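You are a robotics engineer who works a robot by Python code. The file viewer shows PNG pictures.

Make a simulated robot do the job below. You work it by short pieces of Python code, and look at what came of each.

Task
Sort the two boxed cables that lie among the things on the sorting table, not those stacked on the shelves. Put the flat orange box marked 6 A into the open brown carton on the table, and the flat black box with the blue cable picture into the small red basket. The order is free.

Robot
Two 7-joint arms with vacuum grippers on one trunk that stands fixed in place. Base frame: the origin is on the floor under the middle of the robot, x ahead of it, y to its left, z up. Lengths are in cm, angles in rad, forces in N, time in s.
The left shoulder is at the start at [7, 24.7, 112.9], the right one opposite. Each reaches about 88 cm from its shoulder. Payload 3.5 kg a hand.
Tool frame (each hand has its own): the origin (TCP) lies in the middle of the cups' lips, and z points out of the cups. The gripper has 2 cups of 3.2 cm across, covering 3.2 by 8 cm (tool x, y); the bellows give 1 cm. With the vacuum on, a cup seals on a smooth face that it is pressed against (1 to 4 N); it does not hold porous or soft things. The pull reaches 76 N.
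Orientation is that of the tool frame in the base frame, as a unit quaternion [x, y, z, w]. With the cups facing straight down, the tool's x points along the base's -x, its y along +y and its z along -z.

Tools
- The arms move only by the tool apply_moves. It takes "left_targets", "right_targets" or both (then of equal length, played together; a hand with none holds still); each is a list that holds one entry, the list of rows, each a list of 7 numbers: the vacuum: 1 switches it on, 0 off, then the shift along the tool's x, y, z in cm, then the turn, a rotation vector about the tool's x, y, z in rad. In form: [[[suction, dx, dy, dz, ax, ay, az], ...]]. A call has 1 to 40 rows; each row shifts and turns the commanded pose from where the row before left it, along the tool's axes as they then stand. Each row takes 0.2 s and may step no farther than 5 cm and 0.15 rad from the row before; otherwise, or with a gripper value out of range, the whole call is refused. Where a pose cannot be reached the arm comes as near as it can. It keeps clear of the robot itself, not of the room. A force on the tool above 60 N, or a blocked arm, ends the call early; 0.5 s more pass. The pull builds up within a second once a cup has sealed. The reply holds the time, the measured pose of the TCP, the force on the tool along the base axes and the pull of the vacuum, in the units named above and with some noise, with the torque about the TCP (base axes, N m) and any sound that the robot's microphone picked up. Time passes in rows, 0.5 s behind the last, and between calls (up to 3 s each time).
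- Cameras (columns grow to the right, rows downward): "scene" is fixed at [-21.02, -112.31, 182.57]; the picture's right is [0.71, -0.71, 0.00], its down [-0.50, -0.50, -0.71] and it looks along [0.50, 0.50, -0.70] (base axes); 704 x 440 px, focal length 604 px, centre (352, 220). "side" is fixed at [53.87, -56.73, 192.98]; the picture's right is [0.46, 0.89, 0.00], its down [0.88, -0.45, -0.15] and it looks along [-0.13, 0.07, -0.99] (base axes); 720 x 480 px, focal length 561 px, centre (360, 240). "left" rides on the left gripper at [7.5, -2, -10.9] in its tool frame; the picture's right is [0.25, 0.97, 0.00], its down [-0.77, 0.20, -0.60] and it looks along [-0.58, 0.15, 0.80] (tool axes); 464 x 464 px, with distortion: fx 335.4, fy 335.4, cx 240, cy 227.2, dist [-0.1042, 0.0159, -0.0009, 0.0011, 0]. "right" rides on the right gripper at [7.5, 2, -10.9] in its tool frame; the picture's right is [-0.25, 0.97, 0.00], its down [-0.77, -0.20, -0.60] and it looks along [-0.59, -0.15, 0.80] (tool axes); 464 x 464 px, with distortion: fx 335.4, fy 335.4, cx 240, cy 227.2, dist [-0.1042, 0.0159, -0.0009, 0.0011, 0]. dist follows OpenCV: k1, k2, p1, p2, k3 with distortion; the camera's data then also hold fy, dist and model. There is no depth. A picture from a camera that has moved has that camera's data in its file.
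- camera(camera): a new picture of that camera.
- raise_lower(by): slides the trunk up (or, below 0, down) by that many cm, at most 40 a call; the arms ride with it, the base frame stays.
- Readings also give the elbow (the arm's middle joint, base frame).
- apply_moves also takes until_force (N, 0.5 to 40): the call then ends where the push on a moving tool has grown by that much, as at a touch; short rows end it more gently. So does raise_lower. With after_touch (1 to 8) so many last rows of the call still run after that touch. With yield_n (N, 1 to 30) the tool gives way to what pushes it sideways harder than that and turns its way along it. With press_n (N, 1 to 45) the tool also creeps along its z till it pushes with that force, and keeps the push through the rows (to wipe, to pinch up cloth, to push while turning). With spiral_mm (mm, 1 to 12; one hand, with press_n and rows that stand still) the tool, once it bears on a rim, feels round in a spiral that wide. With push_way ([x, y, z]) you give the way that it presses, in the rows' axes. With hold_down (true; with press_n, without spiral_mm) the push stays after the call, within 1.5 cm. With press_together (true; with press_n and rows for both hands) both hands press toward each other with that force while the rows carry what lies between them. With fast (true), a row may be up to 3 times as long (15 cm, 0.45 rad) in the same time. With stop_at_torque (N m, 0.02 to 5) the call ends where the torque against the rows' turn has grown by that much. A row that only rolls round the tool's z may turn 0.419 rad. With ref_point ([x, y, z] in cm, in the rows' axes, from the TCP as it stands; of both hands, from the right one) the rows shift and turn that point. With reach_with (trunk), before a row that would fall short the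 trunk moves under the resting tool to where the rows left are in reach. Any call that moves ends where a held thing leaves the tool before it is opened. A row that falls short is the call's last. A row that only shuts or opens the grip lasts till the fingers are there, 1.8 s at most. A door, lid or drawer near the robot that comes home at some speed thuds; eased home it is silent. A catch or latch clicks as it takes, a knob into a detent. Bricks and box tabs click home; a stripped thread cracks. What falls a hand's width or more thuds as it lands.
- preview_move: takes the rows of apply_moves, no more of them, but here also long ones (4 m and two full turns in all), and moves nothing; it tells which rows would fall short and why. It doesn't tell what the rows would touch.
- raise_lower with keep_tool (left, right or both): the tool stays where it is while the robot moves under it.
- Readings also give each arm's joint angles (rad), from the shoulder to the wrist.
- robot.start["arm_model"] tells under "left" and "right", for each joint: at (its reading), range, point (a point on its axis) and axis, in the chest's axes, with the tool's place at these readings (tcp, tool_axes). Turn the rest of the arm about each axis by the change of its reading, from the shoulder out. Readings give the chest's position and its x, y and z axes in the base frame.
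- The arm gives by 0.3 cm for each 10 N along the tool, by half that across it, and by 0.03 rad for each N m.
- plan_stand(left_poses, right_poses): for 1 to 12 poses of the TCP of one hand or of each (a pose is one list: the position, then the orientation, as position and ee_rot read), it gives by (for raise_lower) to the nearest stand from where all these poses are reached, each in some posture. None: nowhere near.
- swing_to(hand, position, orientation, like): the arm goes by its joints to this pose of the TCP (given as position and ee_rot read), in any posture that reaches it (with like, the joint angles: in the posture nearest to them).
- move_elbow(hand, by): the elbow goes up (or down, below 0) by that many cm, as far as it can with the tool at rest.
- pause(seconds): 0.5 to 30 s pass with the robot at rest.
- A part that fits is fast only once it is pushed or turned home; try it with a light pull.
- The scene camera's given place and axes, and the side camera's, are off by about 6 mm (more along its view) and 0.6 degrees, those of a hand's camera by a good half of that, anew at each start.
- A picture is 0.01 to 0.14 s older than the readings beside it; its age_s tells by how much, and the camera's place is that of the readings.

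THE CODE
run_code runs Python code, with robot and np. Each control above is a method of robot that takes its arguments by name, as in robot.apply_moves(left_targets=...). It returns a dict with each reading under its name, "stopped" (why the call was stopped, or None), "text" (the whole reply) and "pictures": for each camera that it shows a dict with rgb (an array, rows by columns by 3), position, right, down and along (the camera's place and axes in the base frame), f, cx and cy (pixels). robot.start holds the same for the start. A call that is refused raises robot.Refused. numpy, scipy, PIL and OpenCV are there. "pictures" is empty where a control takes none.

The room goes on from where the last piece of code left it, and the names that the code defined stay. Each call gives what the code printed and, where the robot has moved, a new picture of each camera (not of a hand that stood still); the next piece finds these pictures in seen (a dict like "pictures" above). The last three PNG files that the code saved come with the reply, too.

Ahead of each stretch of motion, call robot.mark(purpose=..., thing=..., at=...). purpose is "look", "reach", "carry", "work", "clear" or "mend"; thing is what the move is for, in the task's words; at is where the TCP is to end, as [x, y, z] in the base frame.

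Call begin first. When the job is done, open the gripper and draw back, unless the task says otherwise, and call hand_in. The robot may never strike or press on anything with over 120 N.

Request:
begin()

```text
The code runs in /workdir/runs/start0.
clock: 0.0
left_position: [55.3, -1.58, 112.87]
left_ee_rot: [0.0, 1.0, 0.0, 0.0]
left_contact_force: [0.1, -0.2, 0.1]
left_moment: [-0.01, 0.04, -0.02]
left_pull: 0.0
left_joint angles: [2.463, -0.194, 0.794, 1.21, 0.955, -1.138, -0.159]
left_elbow: [30.4, 15.64, 138.07]
right_position: [32.55, -45.89, 122.48]
right_ee_rot: [0.001, 1.0, 0.001, 0.0]
right_contact_force: [-0.1, 0.4, 0.2]
right_moment: [-0.01, -0.02, -0.01]
right_pull: 0.1
right_joint angles: [2.899, -0.215, -1.192, 1.908, -0.944, -1.194, -0.274]
right_elbow: [16.51, -20.16, 147.2]
trunk travel left (down, up): [-62.5, 21.5]
chest position: [0.04, -0.06, 112.95]
chest axes: [[1.0, 0.0002, -0.0001], [-0.0002, 1.0, 0.0001], [0.0001, -0.0001, 1.0]]
at 0 s; pictures: scene, right, left, side
```

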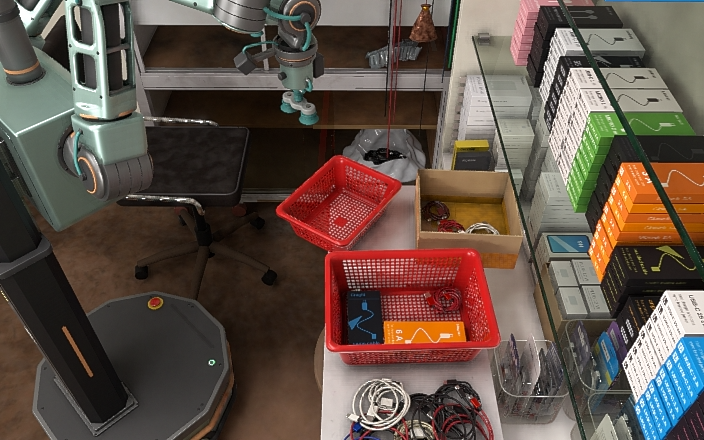

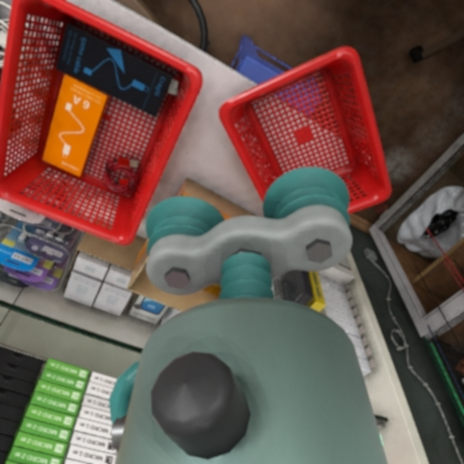

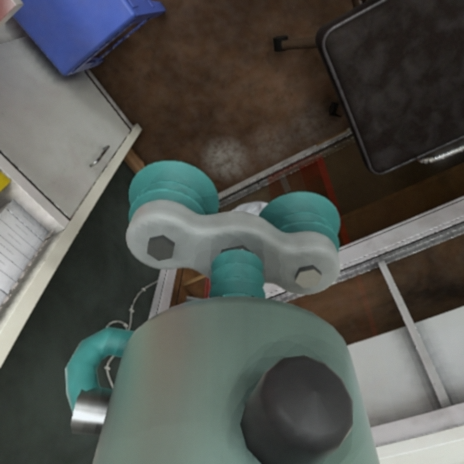

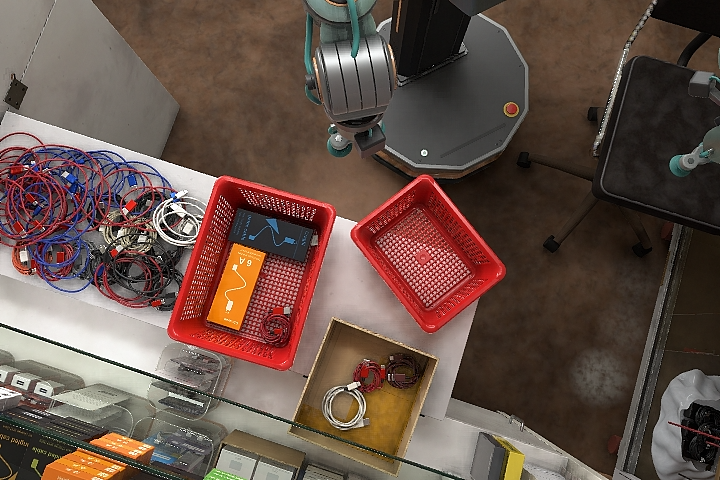

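```python
from PIL import Image
import cv2
st=robot.start
print(st.keys())
for k,v in st['pictures'].items():
    print(k,{a:(b if a!='rgb' else b.shape) for a,b in v.items()})
def crop(p,box,s,name):
    im=Image.fromarray(np.asarray(p['rgb']).astype(np.uint8)).crop(box)
    im=im.resize((im.width*s,im.height*s),Image.BICUBIC); im.save(name)
P=st['pictures']
crop(P['side'],(150,150,530,480),3,'a.png')
crop(P['scene'],(260,130,560,400),4,'b.png')
crop(P['right'],(0,0,400,320),3,'c.png')
print(st['arm_model'])
```

```text
dict_keys(['stopped', 'text', 'clock', 'left_position', 'left_ee_rot', 'left_contact_force', 'left_moment', 'left_pull', 'left_joint angles', 'left_elbow', 'right_position', 'right_ee_rot', 'right_contact_force', 'right_moment', 'right_pull', 'right_joint angles', 'right_elbow', 'trunk travel left (down, up)', 'chest position', 'chest axes', 'pictures', 'arm_model'])
scene {'position': array([ -21.02, -112.31,  182.57]), 'right': array([ 0.7065, -0.7077,  0.    ]), 'down': array([-0.4974, -0.4965, -0.7114]), 'along': array([ 0.5035,  0.5026, -0.7028]), 'f': 604.4, 'cx': 352.0, 'cy': 220.0, 'age_s': 0.043, 'rgb': (440, 704, 3)}
right {'position': array([ 25.07, -43.91, 133.34]), 'right': array([ 2.522e-01,  9.677e-01, -5.000e-04]), 'down': array([ 0.7718, -0.2008,  0.6032]), 'along': array([ 0.5836, -0.1525, -0.7975]), 'f': 335.4, 'cx': 240.0, 'cy': 227.2, 'fy': 335.4, 'dist': array([-0.1042,  0.0159, -0.0009,  0.0011,  0.    ]), 'model': 'radial', 'age_s': 0.053, 'rgb': (464, 464, 3)}
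left {'position': array([ 47.8 ,  -3.41, 123.74]), 'right': array([-2.536e-01,  9.673e-01,  1.000e-04]), 'down': array([0.7707, 0.202 , 0.6044]), 'along': array([ 0.5847,  0.1533, -0.7966]), 'f': 335.4, 'cx': 240.0, 'cy': 227.2, 'fy': 335.4, 'dist': array([-0.1042,  0.0159, -0.0009,  0.0011,  0.    ]), 'model': 'radial', 'age_s': 0.053, 'rgb': (464, 464, 3)}
side {'position': array([ 53.87, -56.73, 192.98]), 'right': array([0.4565, 0.8897, 0.    ]), 'down': array([ 0.88  , -0.4515, -0.1474]), 'along': array([-0.1312,  0.0673, -0.9891]), 'f': 560.7, 'cx': 360.0, 'cy': 240.0, 'age_s': 0.031, 'rgb': (480, 720, 3)}
{'left': {'at': [2.46283, -0.19426, 0.7936, 1.20951, 0.95504, -1.1383, -0.15952], 'range': [[-1.15192, 2.96706], [-0.40143, 2.56563], [-2.56563, 2.56563], [0.03491, 2.51327], [-1.46608, 1.46608], [-2.00713, 2.00713], [-3.00197, 3.00197]], 'point': [[6.99, 17.44, 0.01], [6.99, 24.69, 0.0], [13.59, 22.62, 8.19], [30.42, 15.62, 25.59], [48.28, -2.68, 22.22], [55.25, -1.55, 18.96], [55.25, -1.56, 13.46]], 'axis': [[0.0, -1.0, 0.0001], [-0.7785, 0.0001, 0.6277], [-0.6159, 0.1929, -0.7639], [0.64, 0.688, -0.3422], [0.4137, 0.0667, 0.908], [0.159, -0.9873, 0.0001], [-0.0001, 0.0001, 1.0]], 'slides': [False, False, False, False, False, False, False], 'tcp': [55.25, -1.56, -0.04], 'tool_axes': [[-1.0, -0.0002, -0.0001], [-0.0002, 1.0, -0.0001], [0.0001, -0.0001, -1.0]]}, 'right': {'at': [2.89934, -0.2152, -1.19136, 1.90817, -0.94422, -1.19328, -0.27314], 'range': [[-1.15192, 2.96706], [-0.40143, 2.56563], [-2.56563, 2.56563], [0.03491, 2.51327], [-1.46608, 1.46608], [-2.00713, 2.00713], [-3.00197, 3.00197]], 'point': [[6.99, -17.4, 0.01], [6.99, -24.66, 0.01], [9.5, -22.37, 10.18], [16.62, -19.84, 34.22], [25.58, -43.89, 31.58], [32.53, -45.84, 28.71], [32.52, -45.84, 23.21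]], 'axis': [[0.0, -1.0, 0.0001], [0.9708, 0.0, -0.2397], [0.2342, 0.2136, 0.9484], [0.8829, 0.3617, -0.2995], [-0.3558, 0.0988, -0.9293], [-0.2694, -0.963, 0.0007], [-0.0008, -0.0005, -1.0]], 'slides': [False, False, False, False, False, False, False], 'tcp': [32.51, -45.85, 9.71], 'tool_axes': [[-1.0, -0.0005, 0.0008], [-0.0005, 1.0, -0.0005], [-0.0008, -0.0005, -1.0]]}}
at 0 s; pictures: a.png, b.png, c.png
```

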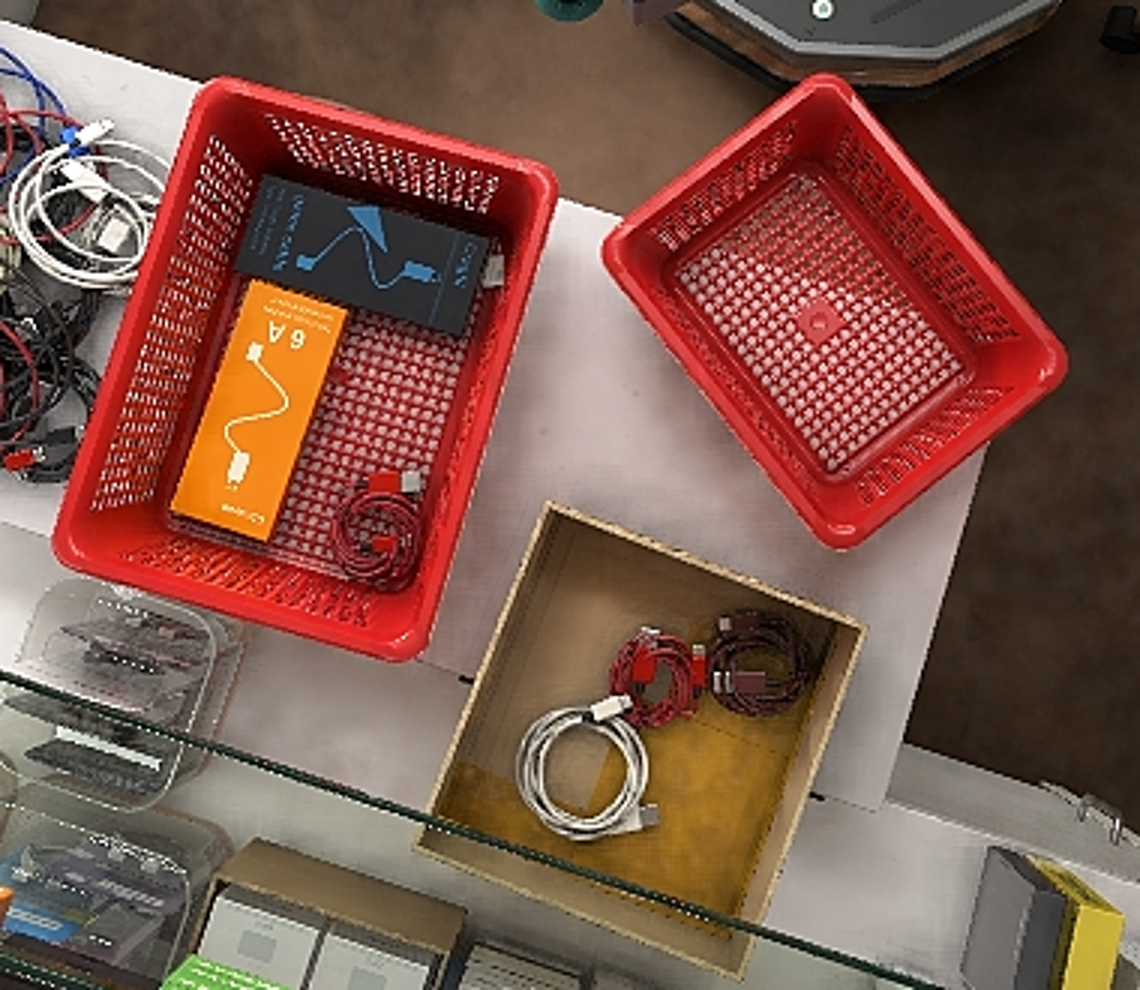

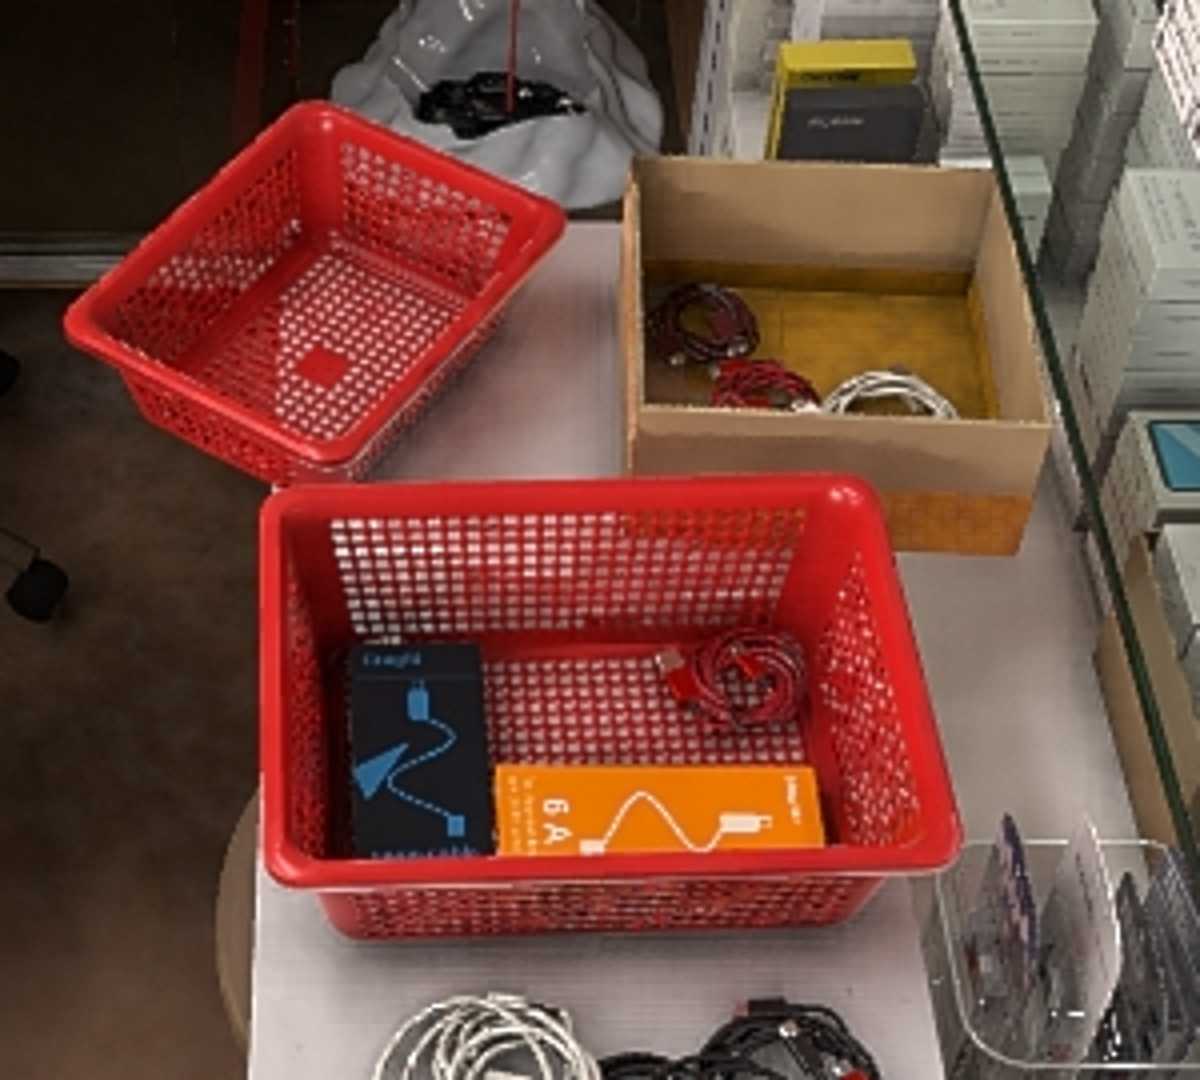

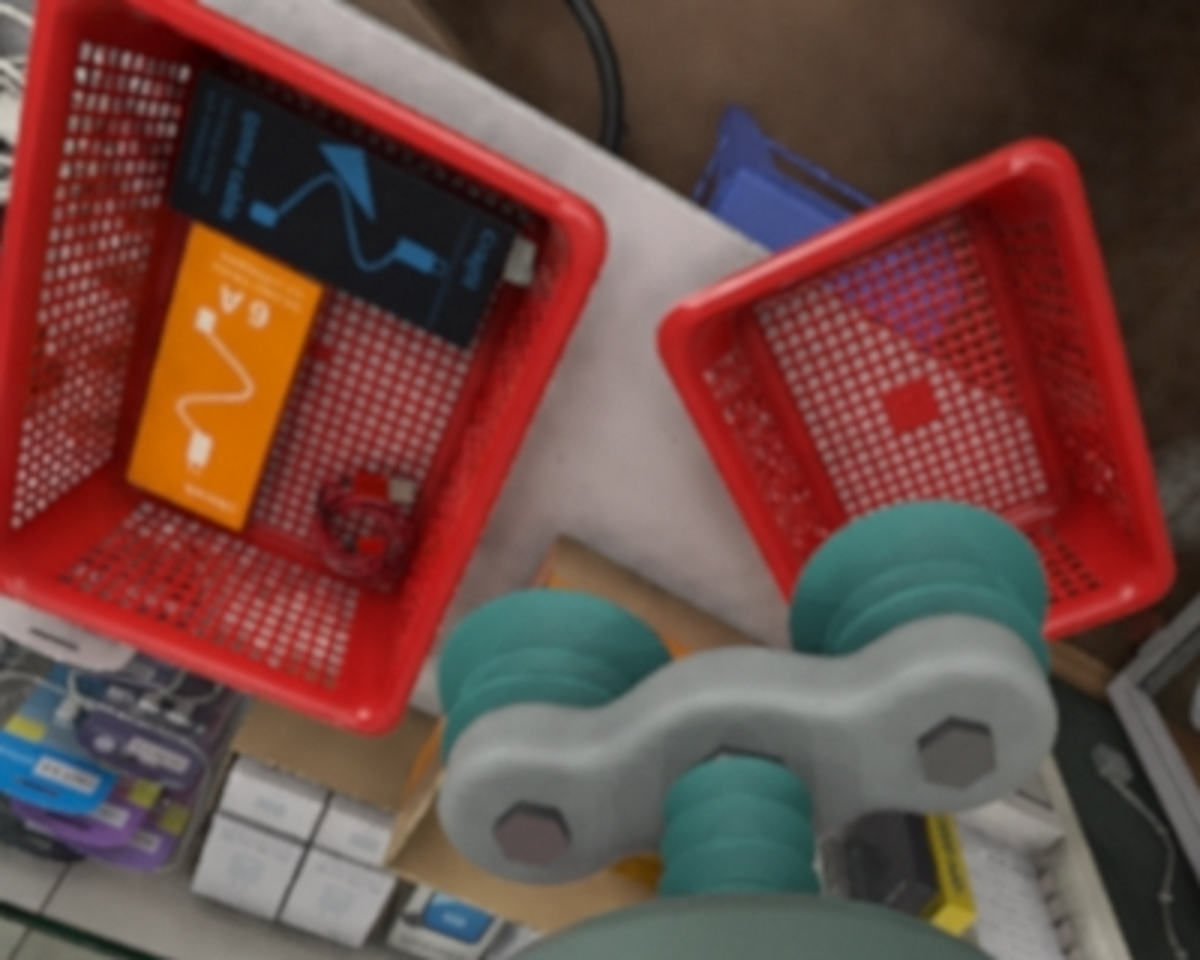

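```python
def ray(p,u,v):
    if 'dist' in p:
        K=np.array([[p['f'],0,p['cx']],[0,p['fy'],p['cy']],[0,0,1.]])
        x,y=cv2.undistortPoints(np.array([[[u,v]]],float),K,np.array(p['dist'],float))[0,0]
    else:
        x=(u-p['cx'])/p['f'];y=(v-p['cy'])/p['f']
    d=x*np.array(p['right'])+y*np.array(p['down'])+np.array(p['along'])
    return np.array(p['position'],float),d/np.linalg.norm(d)
def tri(obs):
    A=np.zeros((3,3));b=np.zeros(3);R=[]
    for p,u,v in obs:
        o,d=ray(p,u,v);M=np.eye(3)-np.outer(d,d);A+=M;b+=M@o;R.append((o,M))
    X=np.linalg.solve(A,b)
    return X,[round(float(np.linalg.norm(M@(X-o))),2) for o,M in R]
def onz(p,u,v,z):
    o,d=ray(p,u,v);return o+d*(z-o[2])/d[2]
def proj(p,X):
    d=np.array(X,float)-p['position'];c=np.array([d@p['right'],d@p['down'],d@p['along']])
    if 'dist' in p:
        K=np.array([[p['f'],0,p['cx']],[0,p['fy'],p['cy']],[0,0,1.]])
        return cv2.projectPoints(c[None],np.zeros(3),np.zeros(3),K,np.array(p['dist'],float))[0][0,0]
    return np.array([p['cx']+p['f']*c[0]/c[2],p['cy']+p['f']*c[1]/c[2]])
np.set_printoptions(precision=2,suppress=True,linewidth=160)
S=lambda u,v:(P['side'],150+u/3-.5,150+v/3-.5)
C=lambda u,v:(P['scene'],260+u/4-.5,130+v/4-.5)
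Rr=lambda u,v:(P['right'],u/3-.5,v/3-.5)
pts={
'or_6A_inner':[S(349,308),C(497,767),Rr(323,288)],
'or_far_inner':[S(268,541),C(815,768),Rr(241,531)],
'or_far_out':[S(171,508),Rr(127,480)],
'or_6A_out':[S(252,279),Rr(194,223)],
'or plug':[S(238,466),C(740,824),Rr(200,449)],
'or plug2':[S(255,352),C(593,847),Rr(205,321)],
'bk plug':[S(420,272),C(417,703),Rr(415,255)],
'bk plug2':[S(305,263),C(456,826),Rr(263,214)],
'bk tab inner':[S(461,335),C(480,644),Rr(467,347)],
'bk tab out':[S(490,238),C(351,645),Rr(514,232)],
'bk far inner':[S(234,270),Rr(169,207)],
'bk far out':[S(264,174),Rr(204,70)],
'small centre':[S(820,321),C(324,367),Rr(911,405)],
'small c1':[S(603,252),C(322,475),Rr(659,335)],
'small c2':[S(825,72),C(64,325),Rr(1050,140)],
'small c3':[S(1069,362),C(310,100),Rr(1172,590)],
'small c4':[S(840,549),C(567,213)],
'carton1':[S(550,502),C(638,408),Rr(563,535)],
'carton2':[S(867,627),C(634,157)],
'carton3':[S(742,980),C(998,170)],
'carton4':[S(414,848),C(1050,426),Rr(388,860)],
'big1':[S(556,175),C(268,488),Rr(600,215)],
'big2':[S(415,660),C(868,478),Rr(385,732)],
'big3':[S(55,560),C(958,865)],
'big4':[S(208,78),C(270,882)],
'tablecorner':[S(1000,400),C(620,222)],
'redcable plug':[S(411,482),C(668,660),Rr(402,489)],
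'white plug':[S(610,708),C(806,408)],
}
for k,o in pts.items(): print(k,*tri(o))
```

```text
or_6A_inner [ 33.28 -66.51  84.1 ] [0.33, 0.44, 0.53]
or_far_inner [ 44.42 -77.67  83.81] [0.34, 0.52, 0.58]
or_far_out [ 39.52 -82.82  82.69] [0.15, 0.15]
or_6A_out [ 28.3  -71.75  82.39] [0.19, 0.19]
or plug [ 39.2  -77.22  83.95] [0.43, 0.45, 0.58]
or plug2 [ 33.05 -73.09  84.19] [0.4, 0.43, 0.57]
bk plug [ 33.15 -61.27  84.51] [0.36, 0.37, 0.56]
bk plug2 [ 29.27 -67.65  84.32] [0.42, 0.37, 0.56]
bk tab inner [ 38.12 -60.75  84.27] [0.34, 0.53, 0.67]
bk tab out [ 33.33 -56.29  84.71] [0.28, 0.35, 0.48]
bk far inner [ 27.24 -72.54  82.46] [0.2, 0.2]
bk far out [ 22.27 -67.97  82.21] [0.29, 0.29]
small centre [ 47.65 -39.48  82.7 ] [0.27, 0.55, 0.74]
small c1 [ 38.03 -50.28  89.52] [0.48, 0.34, 0.15]
small c2 [ 34.37 -33.22  91.12] [0.32, 0.29, 0.55]
small c3 [ 57.33 -28.44  90.66] [0.17, 0.72, 0.81]
small c4 [ 60.96 -46.4   91.26] [0.02, 0.02]
carton1 [ 49.9  -59.36  89.45] [1.38, 2.72, 3.47]
carton2 [ 65.49 -47.34  93.31] [0.04, 0.04]
carton3 [ 79.42 -62.82  93.24] [0.03, 0.03]
carton4 [ 64.85 -76.02  91.45] [0.49, 0.84, 0.89]
big1 [ 32.82 -50.92  92.61] [0.5, 0.52, 0.87]
big2 [ 55.27 -71.39  91.42] [0.38, 0.79, 0.84]
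big3 [ 40.16 -88.11  91.66] [0.1, 0.1]
big4 [ 17.81 -67.51  92.22] [0.09, 0.09]
tablecorner [ 61.14 -40.52  90.24] [7.89, 7.89]
redcable plug [ 45.01 -67.86  82.96] [0.42, 0.55, 0.71]
white plug [ 63.29 -62.96  85.55] [0.21, 0.21]
at 0 s; pictures: none, as the robot has not moved
```

```python
def avg(cam,n=6):
    ps=[robot.camera(camera=cam) for _ in range(n)]
    ps=[p['pictures'][cam] for p in ps]
    q=dict(ps[-1]);q['rgb']=np.mean([np.asarray(p['rgb'],float) for p in ps],0).round().astype(np.uint8);return q
A={c:avg(c) for c in ['scene','side','right']}
crop(A['scene'],(0,0,360,240),4,'a.png')
crop(A['scene'],(420,0,704,440),3,'b.png')
crop(A['side'],(260,0,720,240),3,'c.png')
```

```text
at 0 s; pictures: a.png, b.png, c.png
```

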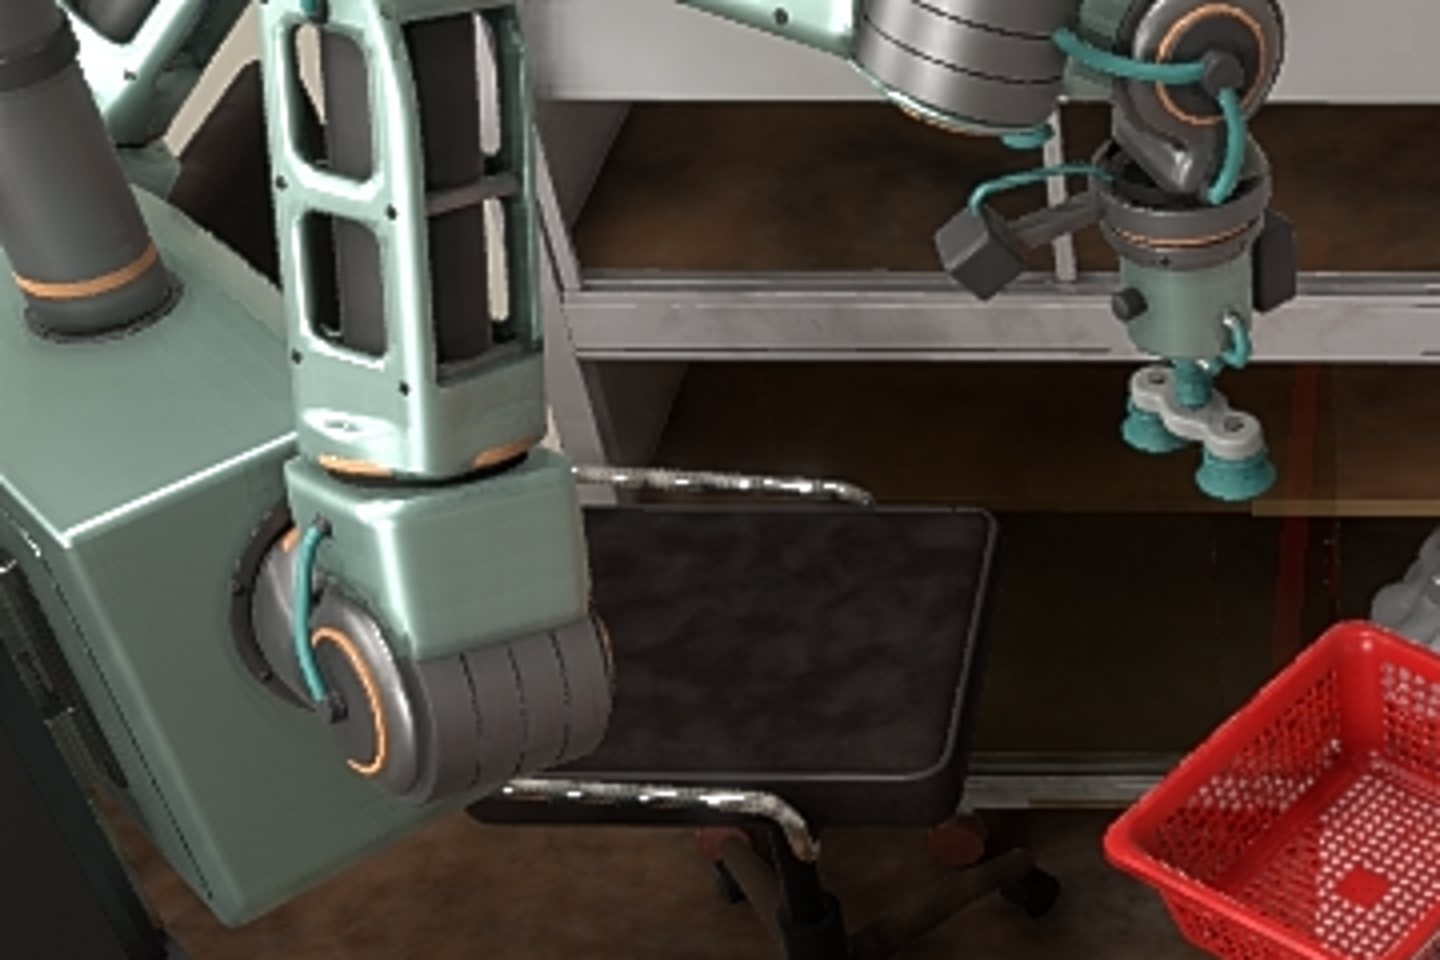

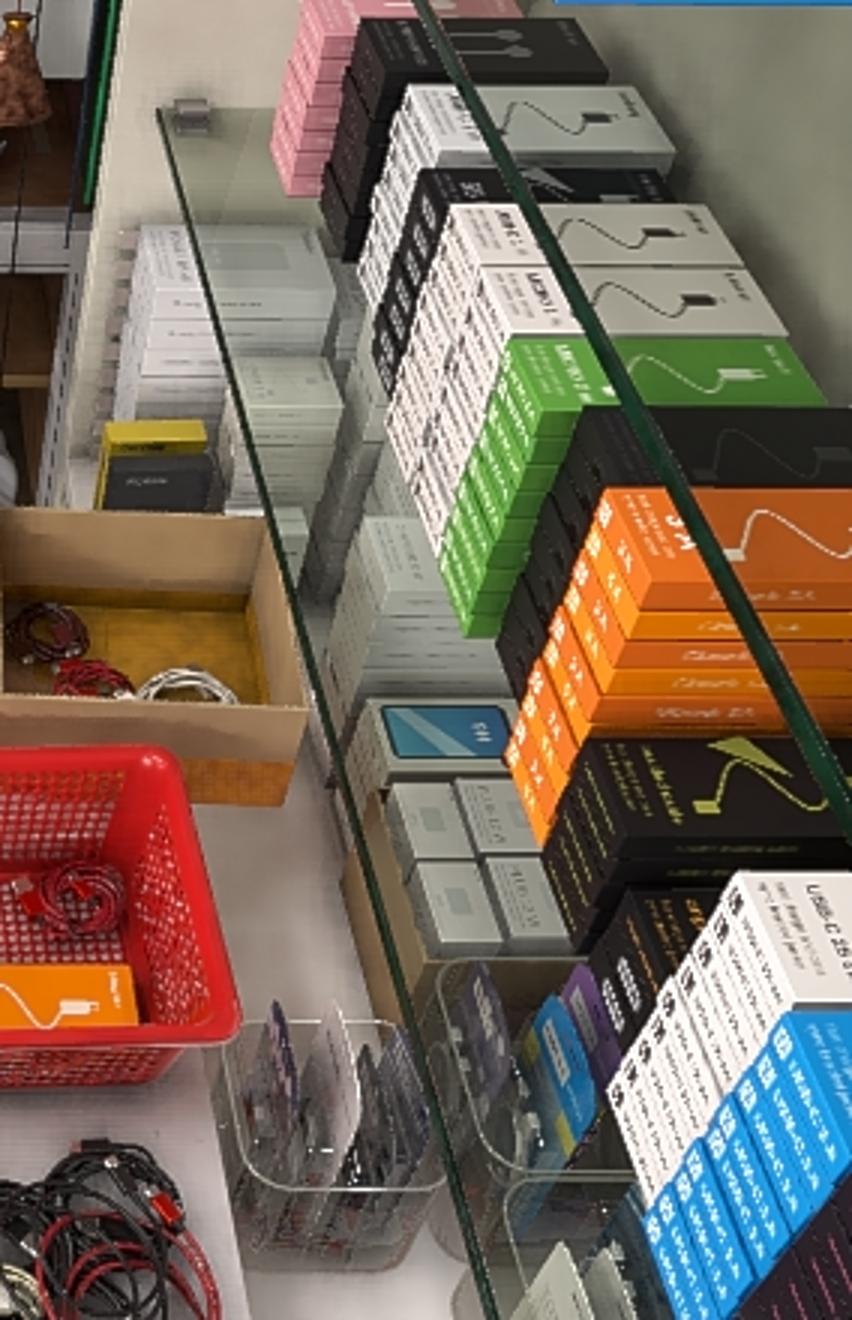

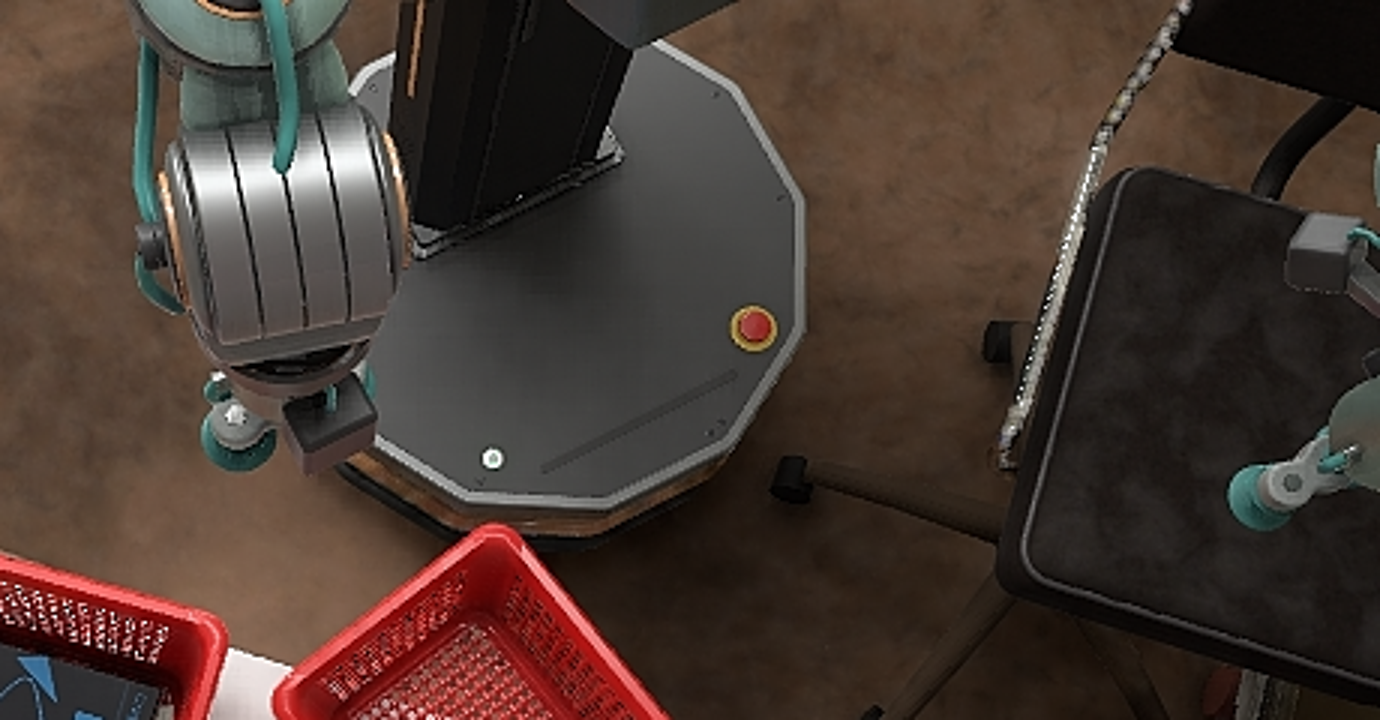

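```python
for nm,X in [('R',st['right_position']),('L',st['left_position'])]:
    for dy in (-2.4,2.4):
        Y=np.array(X)+[0,dy,0]
        print(nm,dy,'scene x4',(proj(P['scene'],Y)+.5)*4,'side x3',(proj(P['side'],Y)+.5-[260,0])*3)
print('cam', (proj(P['scene'],P['right']['position'])+.5)*4)
def plane(p,a,b):
    o,d1=ray(p,*a);o,d2=ray(p,*b);n=np.cross(d1,d2);n/=np.linalg.norm(n);return n,n@o
def line(pl1,pl2,xs):
    out=[]
    for x in xs:
        M=np.array([pl1[0],pl2[0],[1,0,0]]);out.append(np.linalg.solve(M,[pl1[1],pl2[1],x]))
    return np.array(out)
B=lambda u,v:(420+u/3-.5,v/3-.5)
g_sc=plane(P['scene'],B(160,112),B(492,1318))
g_sd=plane(P['side'],(0,325),(466,479))
print(line(g_sc,g_sd,[40,50,60,70,80,90,100]))
crop(A['side'],(0,280,560,480),2,'a.png')
crop(A['right'],(0,230,464,464),3,'b.png')
```

```text
R -2.4 scene x4 [1232.11  507.99] side x3 [250.33 441.2 ]
R 2.4 scene x4 [1157.12  461.18] side x3 [348.4  392.78]
L -2.4 scene x4 [1022.37  163.45] side x3 [1270.54  502.58]
L 2.4 scene x4 [971.93 135.53] side x3 [1353.39  459.47]
cam [994.47 308.6 ]
[[ 40.   -94.65 106.21]
 [ 50.   -84.3  107.17]
 [ 60.   -73.94 108.13]
 [ 70.   -63.59 109.09]
 [ 80.   -53.24 110.05]
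 [ 90.   -42.88 111.01]
 [100.   -32.53 111.97]]
at 0 s; pictures: a.png, b.png
```

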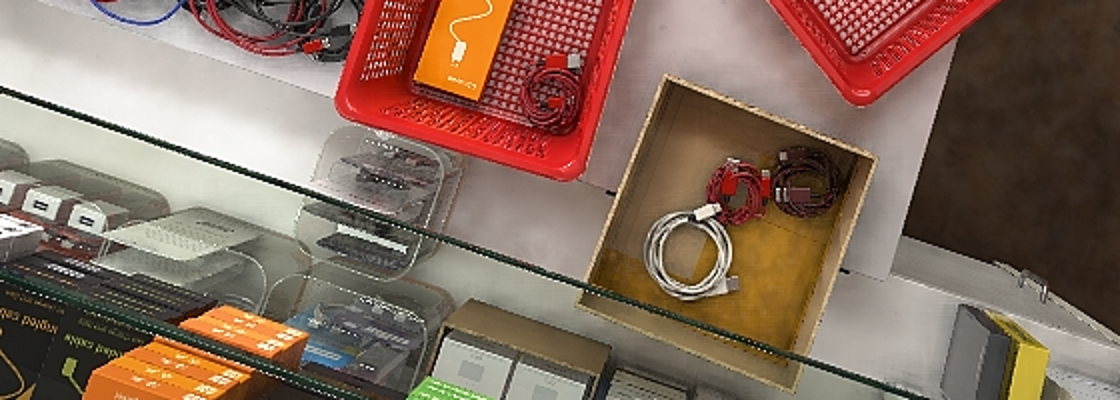

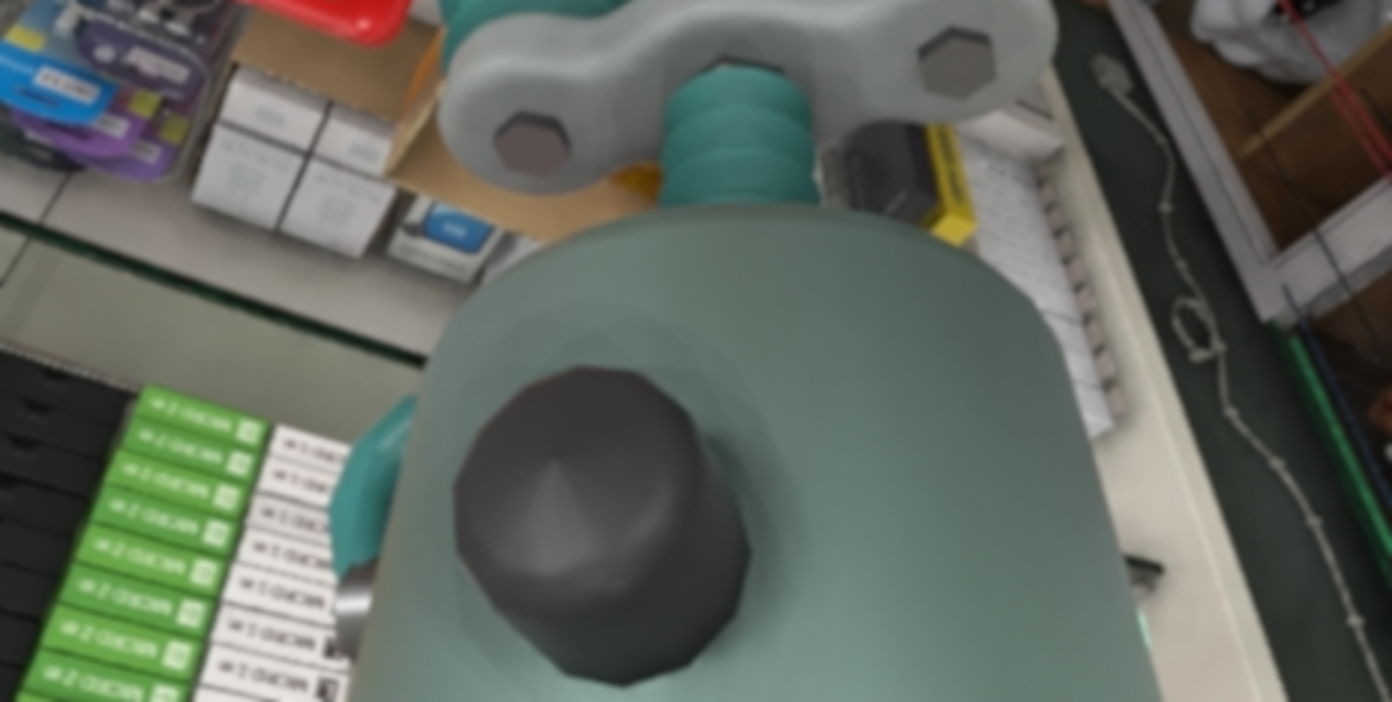

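```python
from scipy.optimize import least_squares
from scipy.spatial.transform import Rotation as Rot
def adj(p,x):
    q=dict(p);R=Rot.from_rotvec(x[3:6]).as_matrix()
    q['position']=np.array(p['position'])+x[:3]
    for k in('right','down','along'):q[k]=R@np.array(p[k])
    return q
names=['scene','side','right']
def cname(p): return [n for n in names if P[n] is p][0]
O={k:[(cname(p),u,v) for p,u,v in o] for k,o in pts.items()}
del O['tablecorner']
O['carton1']=[O['carton1'][0],O['carton1'][1],O['carton1'][2]]
O['carton1'][1]=('scene',260+638/4-.5,130+408/4-.5)
del O['carton1']
soft=[k for k in O if k.startswith('big') or k.startswith('small c') and k!='small centre']
Rp=np.array(st['right_position']);Lp=np.array(st['left_position'])
known=[(Rp+[0,-2.4,0],'scene',1235/4-.5,477/4-.5),(Rp+[0,2.4,0],'scene',1154/4-.5,430/4-.5),
(Rp+[0,-2.4,0],'side',260+238/3-.5,435/3-.5),(Lp+[0,-2.4,0],'side',260+1260/3-.5,497/3-.5)]
keys=list(O)
def res(x):
    cams={n:adj(P[n],x[6*i:6*i+6]) for i,n in enumerate(names)}
    r=[]
    for i,n in enumerate(names):
        s=.55 if n=='right' else 1
        r+=list(x[6*i:6*i+3]/(.5*s))+list(x[6*i+3:6*i+6]/(.008*s))
    for j,k in enumerate(keys):
        X=x[18+3*j:21+3*j]
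        for n,u,v in O[k]: r+=list((proj(cams[n],X)-[u,v])/(2.5 if k in soft else .6))
    for X,n,u,v in known: r+=list((proj(cams[n],X)-[u,v])/.8)
    return np.array(r)
x0=np.r_[np.zeros(18),np.concatenate([tri([(P[n],u,v) for n,u,v in O[k]])[0] for k in keys])]
sol=least_squares(res,x0,loss='soft_l1')
xc=sol.x[:18].reshape(3,6);print(xc[:,:3],np.degrees(xc[:,3:]),sol.cost)
CAM={n:adj(A[n],xc[i]) for i,n in enumerate(names)}
for j,k in enumerate(keys):
    X=sol.x[18+3*j:21+3*j];print(k,X,[ (proj(CAM[n],X)-[u,v]).round(1) for n,u,v in O[k]])
g_sc=plane(CAM['scene'],B(160,112),B(492,1318))
g_sd=plane(CAM['side'],(0,280+90/2),(900/2,280+397/2))
g_r=plane(CAM['right'],(0,230+217/3),(422/3,230+361/3))
print(line(g_sc,g_sd,[40,60,80,100]));print(line(g_r,g_sd,[40,60,80,100]))
u_sc=plane(CAM['scene'],B(420,0),B(850,835));u_sd=plane(CAM['side'],(0,280+272/2),(325/2,280+398/2))
print(line(u_sc,u_sd,[20,40,60,80]))
```

```text
[[-0.24 -0.3  -0.07]
 [ 0.28  0.34 -0.12]
 [ 0.1   0.08 -0.02]] [[-0.32  0.48 -0.04]
 [ 0.01 -0.14  0.02]
 [ 0.14 -0.15 -0.11]] 14.189846258485574
or_6A_inner [ 33.45 -66.72  81.99] [array([-0.2,  0.6]), array([-0.3, -0.2]), array([-0. , -0.2])]
or_far_inner [ 44.75 -78.06  81.94] [array([-0.3,  0.4]), array([-0.1, -0.4]), array([ 0.1, -0.5])]
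or_far_out [ 39.88 -82.65  82.38] [array([-0.4, -0.2]), array([0.3, 0.1])]
or_6A_out [ 28.65 -71.54  82.05] [array([-0.1, -0. ]), array([0., 0.])]
or plug [ 39.43 -77.61  82.06] [array([ 0., -0.]), array([ 0.3, -0.2]), array([-0. , -0.3])]
or plug2 [ 33.17 -73.42  82.23] [array([-0.2, -0.1]), array([ 0., -0.]), array([0.1, 0. ])]
bk plug [ 33.3  -61.38  82.32] [array([-0.3, -0.4]), array([0.1, 0.1]), array([0.3, 0.2])]
bk plug2 [ 29.31 -67.88  82.24] [array([ 0.1, -0.2]), array([0. , 0.1]), array([-0. ,  0.1])]
bk tab inner [ 38.39 -60.82  82.05] [array([0. , 0.1]), array([-0.6,  0.2]), array([-0.1,  0.2])]
bk tab out [ 33.55 -56.27  82.39] [array([-0.1,  0.5]), array([-0.1, -0.2]), array([-0. , -0.3])]
bk far inner [ 27.58 -72.33  82.13] [array([-0., -0.]), array([0., 0.])]
bk far out [ 22.65 -67.7   81.89] [array([0.6, 0.3]), array([-0.3, -0.2])]
small centre [ 48.31 -38.92  80.03] [array([0. , 0.2]), array([-0.5,  0. ]), array([-0.1,  0.1])]
small c1 [ 38.54 -50.19  87.36] [array([0.3, 0.2]), array([ 3.5, -1.5]), array([-0.1, -2.2])]
small c2 [ 34.68 -32.32  88.36] [array([ 0.1, -0.3]), array([-0.6,  0.3]), array([-0.2,  0.4])]
small c3 [ 58.14 -27.66  88.53] [array([0.2, 0.5]), array([-0.9, -0.7]), array([-0.6, -0.3])]
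small c4 [ 61.74 -45.75  88.12] [array([-0.2,  0.3]), array([-0.4, -0.1])]
carton2 [ 66.39 -46.69  90.16] [array([-0.1,  0.3]), array([-0.5, -0. ])]
carton3 [ 80.76 -62.62  90.02] [array([ 0.1, -0.2]), array([ 0.4, -0. ])]
carton4 [ 65.47 -76.34  89.85] [array([ 0.5, -0.1]), array([0. , 0.4]), array([-0.2,  0.4])]
big1 [ 32.88 -50.77  90.28] [array([-0.8, -1.9]), array([-0.9,  1.7]), array([0.6, 2.4])]
big2 [ 55.76 -71.65  89.75] [array([-0.1,  0.1]), array([-0.5,  0.4]), array([0. , 0.5])]
big3 [ 40.38 -88.49  89.13] [array([ 0.3, -0.6]), array([ 0.6, -0. ])]
big4 [ 17.57 -67.43  89.79] [array([ 0.1, -0.3]), array([0.3, 0.1])]
redcable plug [ 45.4  -68.09  80.89] [array([ 0.1, -0.2]), array([0.1, 0.1]), array([0. , 0.2])]
white plug [ 64.18 -62.86  82.36] [array([ 0.2, -0.6]), array([1.4, 0. ])]
[[ 40.   -95.74 103.39]
 [ 60.   -75.87 103.57]
 [ 80.   -56.   103.76]
 [100.   -36.13 103.95]]
[[ 40.   -95.38 104.67]
 [ 60.   -75.58 104.6 ]
 [ 80.   -55.78 104.53]
 [100.   -35.98 104.46]]
[[  20.   -112.54  143.38]
 [  40.    -94.83  141.55]
 [  60.    -77.11  139.73]
 [  80.    -59.4   137.9 ]]
at 0 s; pictures: none, as the robot has not moved
```

```python
r2=np.sqrt(.5)
def W(s,t,z): return np.array([(s+t)*r2,(s-t)*r2,z])
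def ST(X): return np.array([(X[0]+X[1])*r2,(X[0]-X[1])*r2,X[2]])
def projN(p,X):
    d=X-p['position'];c=np.stack([d@p['right'],d@p['down'],d@p['along']],-1)
    x=c[...,0]/c[...,2];y=c[...,1]/c[...,2]
    if 'dist' in p:
        k1,k2,p1,p2,k3=p['dist'];r=x*x+y*y;f=1+k1*r+k2*r*r
        x,y=x*f+2*p1*x*y+p2*(r+2*x*x),y*f+p1*(r+2*y*y)+2*p2*x*y
    return p['cx']+p['f']*x,p['cy']+p['f']*y
def ortho(p,s0,s1,t0,t1,z,k,name,polys=()):
    s,t=np.meshgrid(np.arange(s0,s1,1/k),np.arange(t0,t1,1/k))
    X=np.stack([(s+t)*r2,(s-t)*r2,np.full_like(s,z)],-1)
    u,v=projN(p,X)
    im=cv2.remap(np.asarray(p['rgb']).astype(np.uint8),u.astype(np.float32),v.astype(np.float32),cv2.INTER_CUBIC)
    for a in range(int(np.ceil(s0/5))*5,int(s1)+1,5):
        for b in range(int(np.ceil(t0/5))*5,int(t1)+1,5):
            cv2.drawMarker(im,(int((a-s0)*k),int((b-t0)*k)),(0,255,255),cv2.MARKER_CROSS,7,1)
        cv2.putText(im,str(a),(int((a-s0)*k)-8,14),0,.5,(0,255,255),1)
    for b in range(int(np.ceil(t0/5))*5,int(t1)+1,5): cv2.putText(im,str(b),(2,int((b-t0)*k)+5),0,.5,(0,255,255),1)
    for pl in polys: cv2.polylines(im,[((np.array(pl)[:,:2]-[s0,t0])*k).round().astype(np.int32)],True,(0,255,0),1)
    Image.fromarray(im).save(name);return im
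ortho(CAM['side'],-12,25,44,106,80.3,20,'a.png')
ortho(CAM['side'],-42,-5,54,96,82.1,26,'b.png')
for j,k in enumerate(keys): print(k,ST(sol.x[18+3*j:21+3*j]))
print(ST(Rp),ST([7,-24.7,112.9]))
```

```text
or_6A_inner [-23.53  70.83  81.99]
or_far_inner [-23.56  86.84  81.94]
or_far_out [-30.24  86.64  82.38]
or_6A_out [-30.32  70.84  82.05]
or plug [-27.    82.77  82.06]
or plug2 [-28.47  75.37  82.23]
bk plug [-19.86  66.94  82.32]
bk plug2 [-27.27  68.72  82.24]
bk tab inner [-15.86  70.15  82.05]
bk tab out [-16.07  63.51  82.39]
bk far inner [-31.64  70.65  82.13]
bk far out [-31.86  63.89  81.89]
small centre [ 6.64 61.68 80.03]
small c1 [-8.24 62.74 87.36]
small c2 [ 1.67 47.37 88.36]
small c3 [21.56 60.67 88.53]
small c4 [11.3  76.01 88.12]
carton2 [13.93 79.96 90.16]
carton3 [ 12.82 101.39  90.02]
carton4 [ -7.69 100.27  89.85]
big1 [-12.65  59.15  90.28]
big2 [-11.23  90.1   89.75]
big3 [-34.02  91.12  89.13]
big4 [-35.25  60.1   89.79]
redcable plug [-16.04  80.25  80.89]
white plug [ 0.93 89.83 82.36]
[ -9.43  55.47 122.48] [-12.52  22.42 112.9 ]
at 0 s; pictures: a.png, b.png
```

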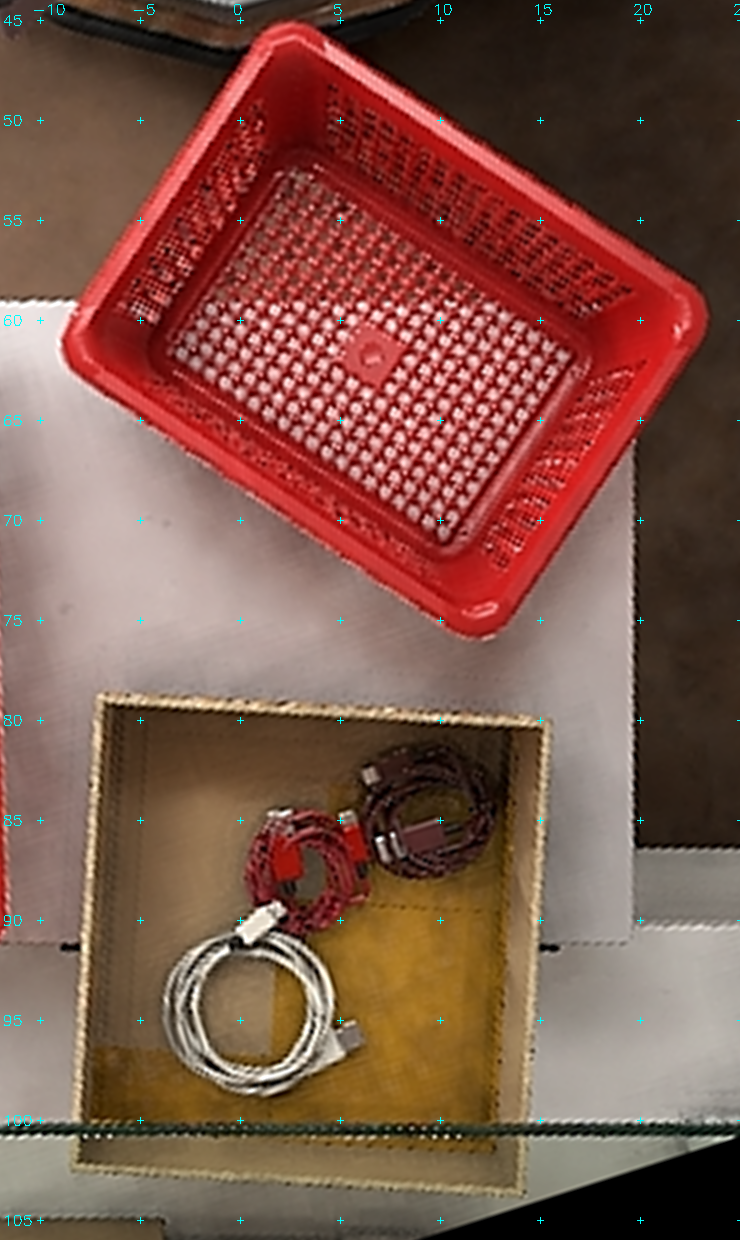

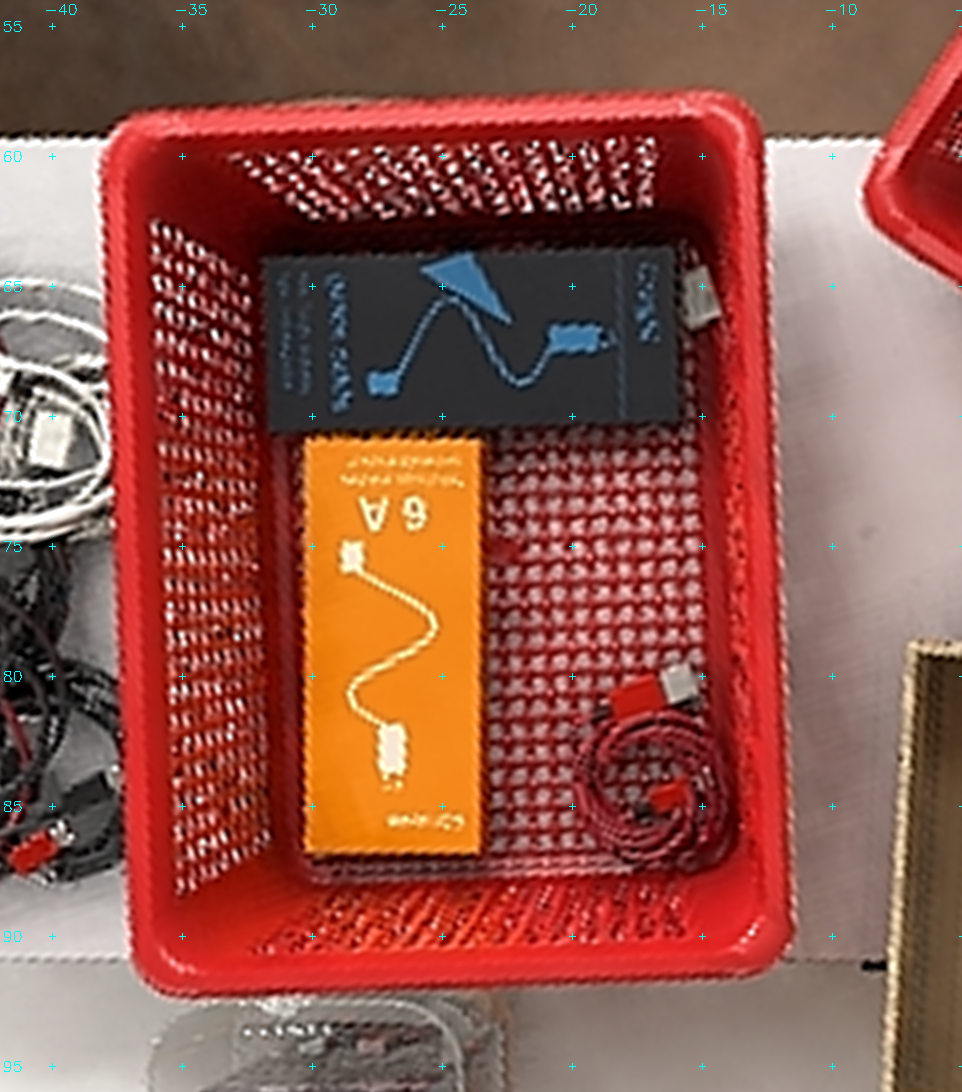

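```python
def zoom(p,X,h,s):
    u,v=proj(p,X);u=int(u);v=int(v)
    im=Image.fromarray(np.asarray(p['rgb']).astype(np.uint8)).crop((u-h,v-h,u+h,v+h)).resize((2*h*s,2*h*s),Image.LANCZOS)
    a=np.asarray(im)/255.
    return (a**.65*255).astype(np.uint8)
X=W(-16,66,81.5)
Image.fromarray(np.hstack([zoom(CAM[n],X,25,10) for n in names])).save('a.png')
X=W(5,88,81.5)
Image.fromarray(np.hstack([zoom(CAM[n],X,55,7) for n in names[:2]])).save('b.png')
```

```text
at 0 s; pictures: a.png, b.png
```

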